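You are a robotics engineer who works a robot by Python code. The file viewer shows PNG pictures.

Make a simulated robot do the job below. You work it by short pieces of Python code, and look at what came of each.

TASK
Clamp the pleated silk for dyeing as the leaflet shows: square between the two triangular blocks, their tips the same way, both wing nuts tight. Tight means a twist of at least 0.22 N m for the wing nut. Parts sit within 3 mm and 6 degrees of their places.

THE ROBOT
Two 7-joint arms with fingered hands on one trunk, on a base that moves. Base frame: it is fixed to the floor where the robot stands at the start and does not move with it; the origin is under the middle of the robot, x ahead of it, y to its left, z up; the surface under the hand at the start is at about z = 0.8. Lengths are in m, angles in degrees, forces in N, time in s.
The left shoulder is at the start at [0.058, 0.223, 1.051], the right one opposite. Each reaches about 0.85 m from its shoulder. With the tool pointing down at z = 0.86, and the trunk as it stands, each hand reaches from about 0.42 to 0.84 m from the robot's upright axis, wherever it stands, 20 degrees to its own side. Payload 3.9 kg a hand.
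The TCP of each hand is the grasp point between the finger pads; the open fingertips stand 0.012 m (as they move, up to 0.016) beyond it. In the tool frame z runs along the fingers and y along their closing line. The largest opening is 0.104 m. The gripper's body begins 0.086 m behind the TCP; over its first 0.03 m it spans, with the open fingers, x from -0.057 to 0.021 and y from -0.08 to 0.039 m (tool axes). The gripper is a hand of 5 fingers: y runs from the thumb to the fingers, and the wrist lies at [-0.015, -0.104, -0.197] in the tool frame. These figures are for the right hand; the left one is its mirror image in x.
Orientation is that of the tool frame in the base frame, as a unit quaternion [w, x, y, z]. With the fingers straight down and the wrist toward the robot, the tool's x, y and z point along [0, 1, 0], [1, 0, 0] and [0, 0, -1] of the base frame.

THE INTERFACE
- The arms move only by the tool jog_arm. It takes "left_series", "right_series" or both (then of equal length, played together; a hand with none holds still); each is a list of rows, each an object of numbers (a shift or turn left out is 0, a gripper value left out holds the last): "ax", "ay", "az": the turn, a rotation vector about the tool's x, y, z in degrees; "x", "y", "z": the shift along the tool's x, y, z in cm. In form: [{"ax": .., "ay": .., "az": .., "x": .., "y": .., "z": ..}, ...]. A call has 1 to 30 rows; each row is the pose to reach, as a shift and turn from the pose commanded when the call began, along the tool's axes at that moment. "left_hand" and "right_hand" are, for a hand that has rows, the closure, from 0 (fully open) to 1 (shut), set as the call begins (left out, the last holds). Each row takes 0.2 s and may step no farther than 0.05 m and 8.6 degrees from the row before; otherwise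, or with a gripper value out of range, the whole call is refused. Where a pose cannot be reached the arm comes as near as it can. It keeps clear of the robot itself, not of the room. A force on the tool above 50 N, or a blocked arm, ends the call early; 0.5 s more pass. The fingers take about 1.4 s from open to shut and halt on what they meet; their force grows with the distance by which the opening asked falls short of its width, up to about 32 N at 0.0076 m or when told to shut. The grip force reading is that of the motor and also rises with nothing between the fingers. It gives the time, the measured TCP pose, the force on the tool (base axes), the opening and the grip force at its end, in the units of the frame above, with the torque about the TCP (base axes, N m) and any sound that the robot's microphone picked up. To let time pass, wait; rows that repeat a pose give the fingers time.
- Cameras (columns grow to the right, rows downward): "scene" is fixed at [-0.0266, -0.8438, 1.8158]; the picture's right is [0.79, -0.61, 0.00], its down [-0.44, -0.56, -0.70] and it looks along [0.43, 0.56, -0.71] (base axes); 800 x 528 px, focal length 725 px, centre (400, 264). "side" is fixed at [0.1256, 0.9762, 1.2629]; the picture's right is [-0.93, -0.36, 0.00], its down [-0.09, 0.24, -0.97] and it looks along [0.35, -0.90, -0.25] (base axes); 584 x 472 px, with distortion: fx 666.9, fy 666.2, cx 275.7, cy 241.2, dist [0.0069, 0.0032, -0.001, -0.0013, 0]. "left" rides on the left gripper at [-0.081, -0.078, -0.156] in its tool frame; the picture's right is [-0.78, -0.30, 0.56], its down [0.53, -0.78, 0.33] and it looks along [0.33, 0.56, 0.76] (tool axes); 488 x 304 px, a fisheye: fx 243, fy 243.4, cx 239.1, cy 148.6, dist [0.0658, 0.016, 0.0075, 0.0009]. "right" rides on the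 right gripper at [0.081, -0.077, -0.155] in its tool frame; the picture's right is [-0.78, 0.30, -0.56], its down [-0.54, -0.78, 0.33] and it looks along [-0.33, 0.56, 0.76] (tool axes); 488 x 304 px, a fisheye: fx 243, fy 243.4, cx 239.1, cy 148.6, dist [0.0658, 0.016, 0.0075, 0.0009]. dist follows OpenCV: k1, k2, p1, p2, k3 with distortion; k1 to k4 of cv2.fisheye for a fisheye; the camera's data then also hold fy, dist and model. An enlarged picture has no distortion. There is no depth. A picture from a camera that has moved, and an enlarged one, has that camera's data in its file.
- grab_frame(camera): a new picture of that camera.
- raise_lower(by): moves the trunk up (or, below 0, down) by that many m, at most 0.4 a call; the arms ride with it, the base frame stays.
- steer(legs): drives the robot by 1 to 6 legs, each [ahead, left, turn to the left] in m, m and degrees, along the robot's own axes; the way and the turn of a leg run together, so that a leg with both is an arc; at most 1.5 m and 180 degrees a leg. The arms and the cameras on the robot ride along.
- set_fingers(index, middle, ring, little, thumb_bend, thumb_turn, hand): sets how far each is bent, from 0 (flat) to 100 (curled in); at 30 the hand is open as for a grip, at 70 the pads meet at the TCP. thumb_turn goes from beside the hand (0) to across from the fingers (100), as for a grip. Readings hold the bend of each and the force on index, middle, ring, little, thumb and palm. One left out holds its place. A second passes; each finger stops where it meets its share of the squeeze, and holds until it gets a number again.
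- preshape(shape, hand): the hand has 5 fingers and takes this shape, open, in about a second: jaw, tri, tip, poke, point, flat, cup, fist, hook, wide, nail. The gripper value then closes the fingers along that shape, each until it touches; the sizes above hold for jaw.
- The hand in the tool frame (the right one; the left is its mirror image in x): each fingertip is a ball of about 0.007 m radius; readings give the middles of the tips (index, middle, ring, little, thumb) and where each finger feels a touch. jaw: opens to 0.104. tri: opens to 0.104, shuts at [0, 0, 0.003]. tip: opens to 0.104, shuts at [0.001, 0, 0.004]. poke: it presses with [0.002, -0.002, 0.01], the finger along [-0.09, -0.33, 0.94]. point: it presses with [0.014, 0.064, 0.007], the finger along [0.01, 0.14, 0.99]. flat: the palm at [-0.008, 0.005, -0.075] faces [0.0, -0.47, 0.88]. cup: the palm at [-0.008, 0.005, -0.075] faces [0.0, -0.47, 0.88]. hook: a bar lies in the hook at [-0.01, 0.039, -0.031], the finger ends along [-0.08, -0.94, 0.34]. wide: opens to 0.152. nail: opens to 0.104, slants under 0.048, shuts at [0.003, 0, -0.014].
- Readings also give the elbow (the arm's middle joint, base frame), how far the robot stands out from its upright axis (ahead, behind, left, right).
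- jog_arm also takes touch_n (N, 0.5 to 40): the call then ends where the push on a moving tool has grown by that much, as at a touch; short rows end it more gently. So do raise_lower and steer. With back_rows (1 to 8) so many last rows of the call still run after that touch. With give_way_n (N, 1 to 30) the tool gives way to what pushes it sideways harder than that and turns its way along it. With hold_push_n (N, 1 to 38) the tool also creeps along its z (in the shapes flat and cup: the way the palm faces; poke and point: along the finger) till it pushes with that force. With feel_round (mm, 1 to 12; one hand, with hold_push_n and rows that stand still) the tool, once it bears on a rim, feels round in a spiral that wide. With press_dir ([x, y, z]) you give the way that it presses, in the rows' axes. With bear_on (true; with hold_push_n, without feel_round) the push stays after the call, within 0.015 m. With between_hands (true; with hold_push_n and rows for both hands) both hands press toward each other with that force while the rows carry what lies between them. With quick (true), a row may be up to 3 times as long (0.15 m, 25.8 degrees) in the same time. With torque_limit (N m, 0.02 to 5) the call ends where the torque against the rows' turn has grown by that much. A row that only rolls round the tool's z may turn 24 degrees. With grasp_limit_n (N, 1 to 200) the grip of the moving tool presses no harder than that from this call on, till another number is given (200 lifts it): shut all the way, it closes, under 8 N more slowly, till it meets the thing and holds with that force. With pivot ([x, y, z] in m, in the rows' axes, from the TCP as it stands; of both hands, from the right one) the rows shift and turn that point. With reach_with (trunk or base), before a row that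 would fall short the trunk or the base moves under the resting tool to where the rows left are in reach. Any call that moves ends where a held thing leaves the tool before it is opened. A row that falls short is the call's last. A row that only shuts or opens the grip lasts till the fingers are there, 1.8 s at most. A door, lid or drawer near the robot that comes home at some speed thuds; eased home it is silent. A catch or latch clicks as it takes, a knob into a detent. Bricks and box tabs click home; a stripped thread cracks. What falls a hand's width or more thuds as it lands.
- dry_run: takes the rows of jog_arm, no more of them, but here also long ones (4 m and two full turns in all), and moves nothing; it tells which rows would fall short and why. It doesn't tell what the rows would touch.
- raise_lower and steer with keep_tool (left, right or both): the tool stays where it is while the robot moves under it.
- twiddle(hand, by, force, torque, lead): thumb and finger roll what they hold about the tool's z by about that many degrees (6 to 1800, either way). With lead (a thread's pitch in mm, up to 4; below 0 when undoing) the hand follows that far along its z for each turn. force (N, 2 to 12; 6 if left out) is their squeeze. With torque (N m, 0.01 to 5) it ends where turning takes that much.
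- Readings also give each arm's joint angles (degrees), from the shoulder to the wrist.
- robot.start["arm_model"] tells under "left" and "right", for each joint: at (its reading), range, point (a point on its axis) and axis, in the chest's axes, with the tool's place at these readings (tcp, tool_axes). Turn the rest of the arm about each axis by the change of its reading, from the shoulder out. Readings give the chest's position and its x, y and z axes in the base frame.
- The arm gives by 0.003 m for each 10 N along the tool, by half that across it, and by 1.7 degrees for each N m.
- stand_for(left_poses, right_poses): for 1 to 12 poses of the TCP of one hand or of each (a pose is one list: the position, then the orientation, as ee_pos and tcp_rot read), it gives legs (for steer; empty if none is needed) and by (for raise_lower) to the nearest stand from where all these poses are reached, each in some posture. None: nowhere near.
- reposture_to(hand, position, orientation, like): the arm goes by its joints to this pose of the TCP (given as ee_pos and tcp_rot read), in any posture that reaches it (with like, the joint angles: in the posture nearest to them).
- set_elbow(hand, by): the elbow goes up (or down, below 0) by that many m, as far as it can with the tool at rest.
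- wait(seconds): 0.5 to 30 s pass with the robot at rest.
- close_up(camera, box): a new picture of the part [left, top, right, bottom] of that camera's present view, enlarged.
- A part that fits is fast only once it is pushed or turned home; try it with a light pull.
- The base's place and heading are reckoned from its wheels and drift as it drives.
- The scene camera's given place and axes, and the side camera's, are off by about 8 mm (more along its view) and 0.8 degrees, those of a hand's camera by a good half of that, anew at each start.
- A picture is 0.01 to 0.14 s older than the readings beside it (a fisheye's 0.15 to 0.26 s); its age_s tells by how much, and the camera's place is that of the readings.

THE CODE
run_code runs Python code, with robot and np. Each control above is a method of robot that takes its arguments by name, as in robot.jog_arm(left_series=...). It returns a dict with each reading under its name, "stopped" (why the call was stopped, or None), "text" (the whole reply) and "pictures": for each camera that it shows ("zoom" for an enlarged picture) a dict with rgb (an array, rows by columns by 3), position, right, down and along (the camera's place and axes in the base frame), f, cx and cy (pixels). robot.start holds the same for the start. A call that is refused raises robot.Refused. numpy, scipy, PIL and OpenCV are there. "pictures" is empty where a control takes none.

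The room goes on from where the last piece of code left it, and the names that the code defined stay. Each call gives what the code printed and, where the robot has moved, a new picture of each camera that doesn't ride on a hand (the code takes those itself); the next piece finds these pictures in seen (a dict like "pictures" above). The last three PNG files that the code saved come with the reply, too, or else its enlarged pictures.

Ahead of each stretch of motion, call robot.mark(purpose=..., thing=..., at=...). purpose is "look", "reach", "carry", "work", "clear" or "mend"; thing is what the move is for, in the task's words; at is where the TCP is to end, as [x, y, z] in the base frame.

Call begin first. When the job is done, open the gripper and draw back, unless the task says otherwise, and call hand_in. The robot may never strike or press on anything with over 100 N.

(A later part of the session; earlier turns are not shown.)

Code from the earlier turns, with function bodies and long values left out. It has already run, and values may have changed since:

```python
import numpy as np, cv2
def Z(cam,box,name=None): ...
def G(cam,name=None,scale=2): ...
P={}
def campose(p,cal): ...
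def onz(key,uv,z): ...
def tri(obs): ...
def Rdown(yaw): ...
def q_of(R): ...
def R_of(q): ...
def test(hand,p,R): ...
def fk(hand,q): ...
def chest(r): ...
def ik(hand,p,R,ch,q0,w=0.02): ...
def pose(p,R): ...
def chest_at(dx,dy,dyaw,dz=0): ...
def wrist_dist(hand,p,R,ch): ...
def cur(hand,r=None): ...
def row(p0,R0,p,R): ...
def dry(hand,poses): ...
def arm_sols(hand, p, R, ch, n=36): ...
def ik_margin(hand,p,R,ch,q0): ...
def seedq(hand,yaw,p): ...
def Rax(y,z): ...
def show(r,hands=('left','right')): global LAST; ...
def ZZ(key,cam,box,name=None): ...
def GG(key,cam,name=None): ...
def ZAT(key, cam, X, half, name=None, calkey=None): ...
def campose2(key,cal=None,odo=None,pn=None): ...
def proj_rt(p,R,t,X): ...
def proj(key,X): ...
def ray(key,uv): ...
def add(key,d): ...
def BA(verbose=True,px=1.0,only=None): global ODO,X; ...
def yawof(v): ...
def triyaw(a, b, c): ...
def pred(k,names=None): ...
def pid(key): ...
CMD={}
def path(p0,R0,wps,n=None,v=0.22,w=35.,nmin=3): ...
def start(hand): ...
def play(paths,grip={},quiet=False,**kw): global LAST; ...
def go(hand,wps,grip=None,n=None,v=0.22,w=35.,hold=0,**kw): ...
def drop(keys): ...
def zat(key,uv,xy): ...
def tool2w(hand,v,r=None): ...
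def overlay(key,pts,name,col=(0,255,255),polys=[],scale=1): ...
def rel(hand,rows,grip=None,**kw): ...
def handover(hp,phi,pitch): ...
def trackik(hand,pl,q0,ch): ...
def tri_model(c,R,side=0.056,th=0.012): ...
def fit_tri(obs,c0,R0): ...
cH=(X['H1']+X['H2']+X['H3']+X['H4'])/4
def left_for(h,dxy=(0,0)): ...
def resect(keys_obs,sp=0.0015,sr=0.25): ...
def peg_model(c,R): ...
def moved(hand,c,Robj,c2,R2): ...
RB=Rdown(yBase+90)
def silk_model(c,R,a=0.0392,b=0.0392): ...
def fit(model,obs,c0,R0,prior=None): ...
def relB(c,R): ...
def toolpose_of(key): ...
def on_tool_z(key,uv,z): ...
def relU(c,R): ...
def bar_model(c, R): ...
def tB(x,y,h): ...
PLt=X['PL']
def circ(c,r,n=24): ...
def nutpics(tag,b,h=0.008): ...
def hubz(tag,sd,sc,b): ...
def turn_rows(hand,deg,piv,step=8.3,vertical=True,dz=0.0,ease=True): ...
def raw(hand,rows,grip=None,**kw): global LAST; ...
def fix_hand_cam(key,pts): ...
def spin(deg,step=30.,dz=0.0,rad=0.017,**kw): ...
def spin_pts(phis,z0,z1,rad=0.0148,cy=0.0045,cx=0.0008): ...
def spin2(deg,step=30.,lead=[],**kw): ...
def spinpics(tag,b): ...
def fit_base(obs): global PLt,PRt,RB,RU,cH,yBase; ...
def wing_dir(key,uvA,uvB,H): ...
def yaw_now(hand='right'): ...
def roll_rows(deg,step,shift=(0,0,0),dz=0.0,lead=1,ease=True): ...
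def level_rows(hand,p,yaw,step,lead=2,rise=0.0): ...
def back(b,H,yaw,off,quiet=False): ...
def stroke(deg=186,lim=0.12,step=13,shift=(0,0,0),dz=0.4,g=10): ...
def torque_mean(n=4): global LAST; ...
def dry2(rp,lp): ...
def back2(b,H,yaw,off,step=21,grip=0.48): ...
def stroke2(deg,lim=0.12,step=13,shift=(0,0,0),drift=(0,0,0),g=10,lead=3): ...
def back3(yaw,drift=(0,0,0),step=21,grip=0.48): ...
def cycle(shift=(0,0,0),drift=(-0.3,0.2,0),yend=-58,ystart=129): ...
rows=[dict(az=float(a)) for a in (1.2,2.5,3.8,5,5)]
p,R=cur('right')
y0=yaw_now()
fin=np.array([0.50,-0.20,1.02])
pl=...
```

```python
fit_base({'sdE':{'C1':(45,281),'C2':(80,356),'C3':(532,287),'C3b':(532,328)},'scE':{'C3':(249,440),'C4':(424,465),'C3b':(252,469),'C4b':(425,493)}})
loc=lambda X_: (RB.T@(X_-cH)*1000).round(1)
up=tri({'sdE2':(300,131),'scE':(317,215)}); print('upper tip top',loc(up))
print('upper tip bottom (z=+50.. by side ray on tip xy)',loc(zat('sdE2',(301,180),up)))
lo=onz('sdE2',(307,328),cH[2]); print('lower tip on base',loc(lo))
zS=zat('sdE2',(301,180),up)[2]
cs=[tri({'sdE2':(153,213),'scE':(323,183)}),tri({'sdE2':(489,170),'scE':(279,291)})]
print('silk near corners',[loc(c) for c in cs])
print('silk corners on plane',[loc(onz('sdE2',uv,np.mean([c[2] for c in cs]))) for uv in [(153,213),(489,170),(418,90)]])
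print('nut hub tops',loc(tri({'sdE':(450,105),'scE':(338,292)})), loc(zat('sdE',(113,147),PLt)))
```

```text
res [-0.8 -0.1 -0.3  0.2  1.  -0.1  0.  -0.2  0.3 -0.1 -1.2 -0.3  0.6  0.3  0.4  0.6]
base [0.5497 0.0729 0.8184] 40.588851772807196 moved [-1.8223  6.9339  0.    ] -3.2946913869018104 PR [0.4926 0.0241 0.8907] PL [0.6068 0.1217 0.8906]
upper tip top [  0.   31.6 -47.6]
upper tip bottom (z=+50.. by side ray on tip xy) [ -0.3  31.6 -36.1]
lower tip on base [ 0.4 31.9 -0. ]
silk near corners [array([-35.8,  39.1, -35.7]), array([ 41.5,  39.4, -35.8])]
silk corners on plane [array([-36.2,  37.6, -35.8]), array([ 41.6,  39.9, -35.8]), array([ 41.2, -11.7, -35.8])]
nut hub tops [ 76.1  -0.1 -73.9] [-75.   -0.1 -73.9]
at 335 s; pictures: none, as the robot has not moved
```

```python
from PIL import Image
W=lambda l: cH+RB@(np.array(l,float)/1000)
ZAT('q1','side',W((-39,39,-24)),12,None); ZAT('q2','side',W((39,39,-24)),12,None); ZAT('q3','side',W((-39,-39,-24)),12,None)
ZAT('q4','scene',W((39,39,-24)),14,None); ZAT('q5','scene',W((39,-39,-24)),14,None); ZAT('q6','scene',W((-39,39,-30)),14,None)
import cv2
def drawn(k,dx=0,dy=0,a=39.2,b=39.2):
    im=P[k]['rgb'].copy()
    for z in (-12,-36):
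        pts=[proj(k,W((dx+sx*a,dy+sy*b,z)))[0] for sx,sy in((1,1),(1,-1),(-1,-1),(-1,1))]
        for i in range(4): cv2.line(im,tuple((pts[i]*16).astype(int)),tuple((pts[(i+1)%4]*16).astype(int)),(0,0,255),1,cv2.LINE_AA,4)
    for sx,sy in((1,1),(1,-1),(-1,-1),(-1,1)):
        A,B=[proj(k,W((dx+sx*a,dy+sy*b,z)))[0] for z in(-12,-36)]; cv2.line(im,tuple((A*16).astype(int)),tuple((B*16).astype(int)),(0,0,255),1,cv2.LINE_AA,4)
    return im
Image.fromarray(np.hstack([drawn(k) for k in('q1','q2')])).save('a.png')
Image.fromarray(np.hstack([drawn(k) for k in('q4','q5')])).save('b.png')
Image.fromarray(drawn('sdE2')).save('c.png')
print([P[k]['rgb'].shape for k in('q1','q2','q3','q4','q5','q6')]); print(list(P.keys()))
```

```text
[(475, 584, 3), (475, 584, 3), (475, 584, 3), (528, 800, 3), (528, 800, 3), (528, 800, 3)]
['sc_tri', 'sd_mat', 'sd_base', 'l_base', 'l_mat', 'r_mat', 'sc_silk', 'sc_bar', 'sc_base', 'r_silk', 'r_base', 'sd_silk', 'sc0', 'sd0', 'sc_silk2', 'sd_silk2', 'sd_nut', 'r0', 'r_floor', 'sc_floor', 'l1', 'r1', 'l1_base', 'r1_mat', 'r1_base', 'sc1_base', 'sc1_nut1', 'sc1_nut2', 'r2', '_tmp', 'r2_tri', 'r2_nut', 'r2_nut2', 'r2_base', 'r2_silk', 'r3', 'r3_tri', 'sd3', 'sc3_B', 'r3_B', 'r3_A', 'sc4_B', 'r4_B', 'sd4', 'r4_A', 'r5', 'sd5', 'r6', 'sd6', 'r7', 'sd7', 'l8', 'r8', 'l8_t', 'r8_t', 'sc8_t', 'r8_base', 'l8_mat', 'l8_base', 'l9_t', 'r9_t', 'sc9_t', 'l10_t', 'r10_t', 'sc10_t', 'l11_t', 'r11_t', 'sc11_t', 'l12', 'r12', 'l12_t', 'l12_b', 'sc12_t', 'l13_t', 'sc13_t', 'l13_b', 'sc13_z', 'l14_t', 'sc14_z', 'sd15', 'sd15_s', 'sc15_s', 'sc16_s', 'r16', 'l16', 'r17', 'l17', 'sc17', 'r18', 'sd18', 'l18', 'sc18', 'r19', 'sd19', 'sc19', 'r20', 'sc20', 'sd20', 'r21', 'sd21', '_t', 'r22', 'sd22', 'r23', 'sd23', 'r24', 'sd24', 'l24', 'r24_t', 'sc24', 'sd24_t', 'r25', 'r25_t',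 'sc25', 'sd25_t', 'sc26', 'sd26_t', 'r27', 'sc27', 'sd27', 'r27_b', 'r28', 'r29', 'r30', 'sd30', 'l30', 'sc30', 'sd30L', 'sd30R', 'sc31', 'sd31L', 'sd31R', 'sc32', 'sd32', 'r32', 'sc33', 'sd33', 'r34', 'sc34', 'sd34', 'r35', 'sd35', 'r36', 'sd36', 'r37', 'sd37', 'sc37', 'r38', 'sd38', 'sc38', 'r39', 'sd39', 'sc39', 'r40', 'sd40', 'sc40', 'r41', 'sd41', 'sc41', 'r42', 'sd42', 'sc42', 'r43', 'sd43', 'sc43', 'r44', 'sd44', 'sc44', 'r45', 'sd45', 'sc45', 'sd46', 'l46', 'sc46', 'sd46n', 'sd46m', 'sd47', 'l47', 'r48', 'sd48', 'sc48', 'r49', 'sd49', 'sc49', 'r50', 'sd50', 'sc50', 'sd51a', 'r51', 'sd51', 'r52', 'sd52', 'sd52w', 'r53', 'sd53', 'sc53', 'r54', 'sd54', 'sd54w', 'r55', 'sd55', 'sd55w', 'r56', 'sd56', 'sd56w', 'r57', 'sd57', 'sd57w', 'r58', 'sd58', 'sc58', 'r59', 'sd59', 'sc59', 'r60', 'sd60', 'r61', 'sd61', 'r62', 'sd62', 'sd62b', 'sc62b', 'scF', 'sdF', 'r63', 'sd63', 'sc63', 'l63', 'r64', 'sd64', 'sc64', 'r65', 'sd65', 'sc65', 'r66', 'sd66', 'sc66', 'r67', 'sd67', 'sc67', 'r68', 'sd68', 'sc68', 'r69', 'sd69', 'sc69', 'r70', 'sd70', 'sc70', 'r71', 'sd71', 'sc71', 'r72', 'sd72', 'sc72', 'r73', 'sd73', 'sc73', 'r74', 'sd74', 'sc74', 'sdE', 'scE', 'rE', 'sdE2', 'lE', 'scL', 'q1', 'q2', 'q3', 'q4', 'q5', 'q6']
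at 335 s; pictures: a.png, b.png, c.png
```

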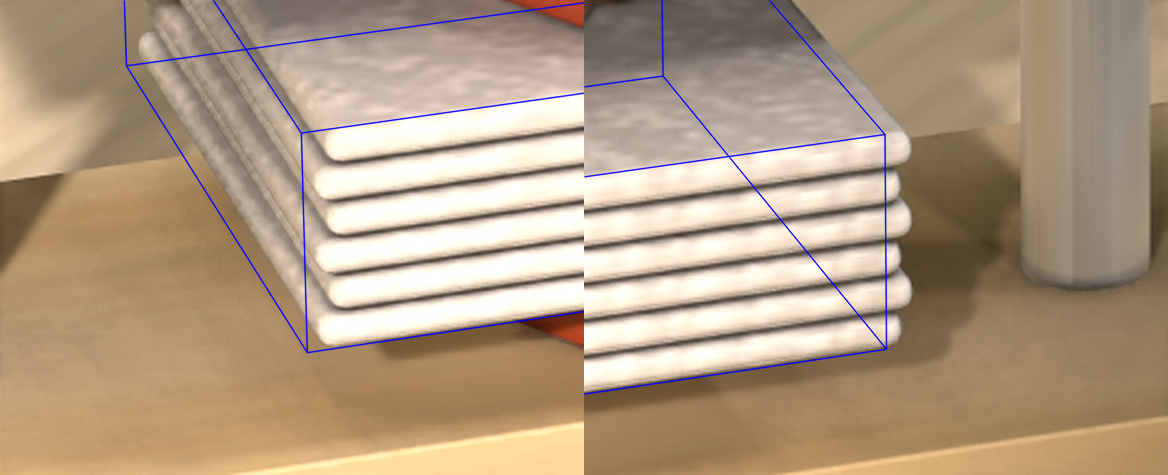

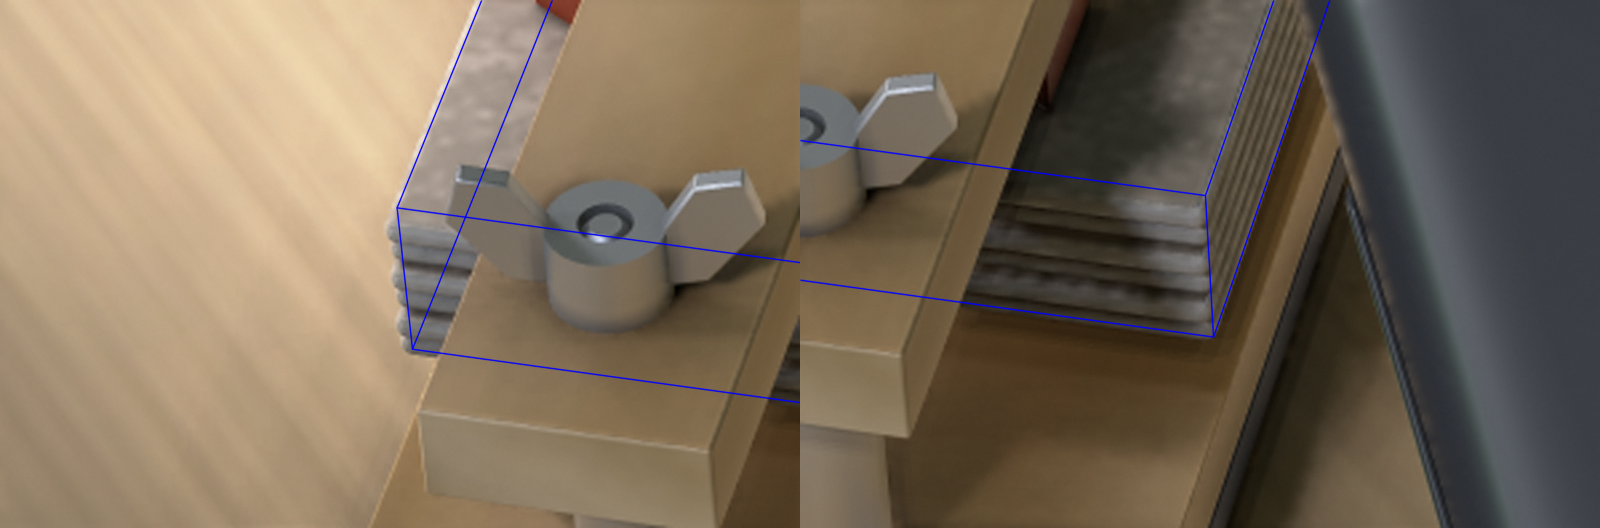

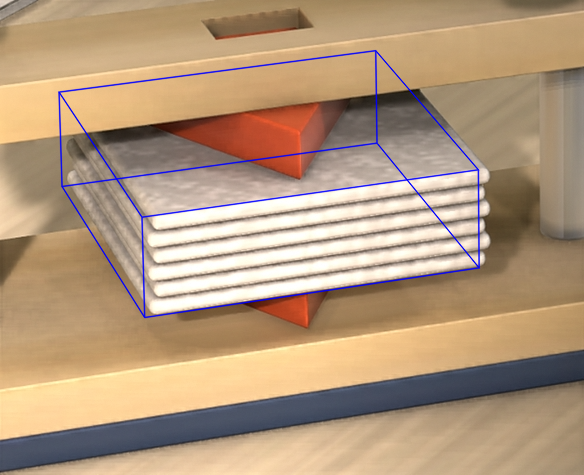

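Request:
hand_in()

```text
Handed in.
```

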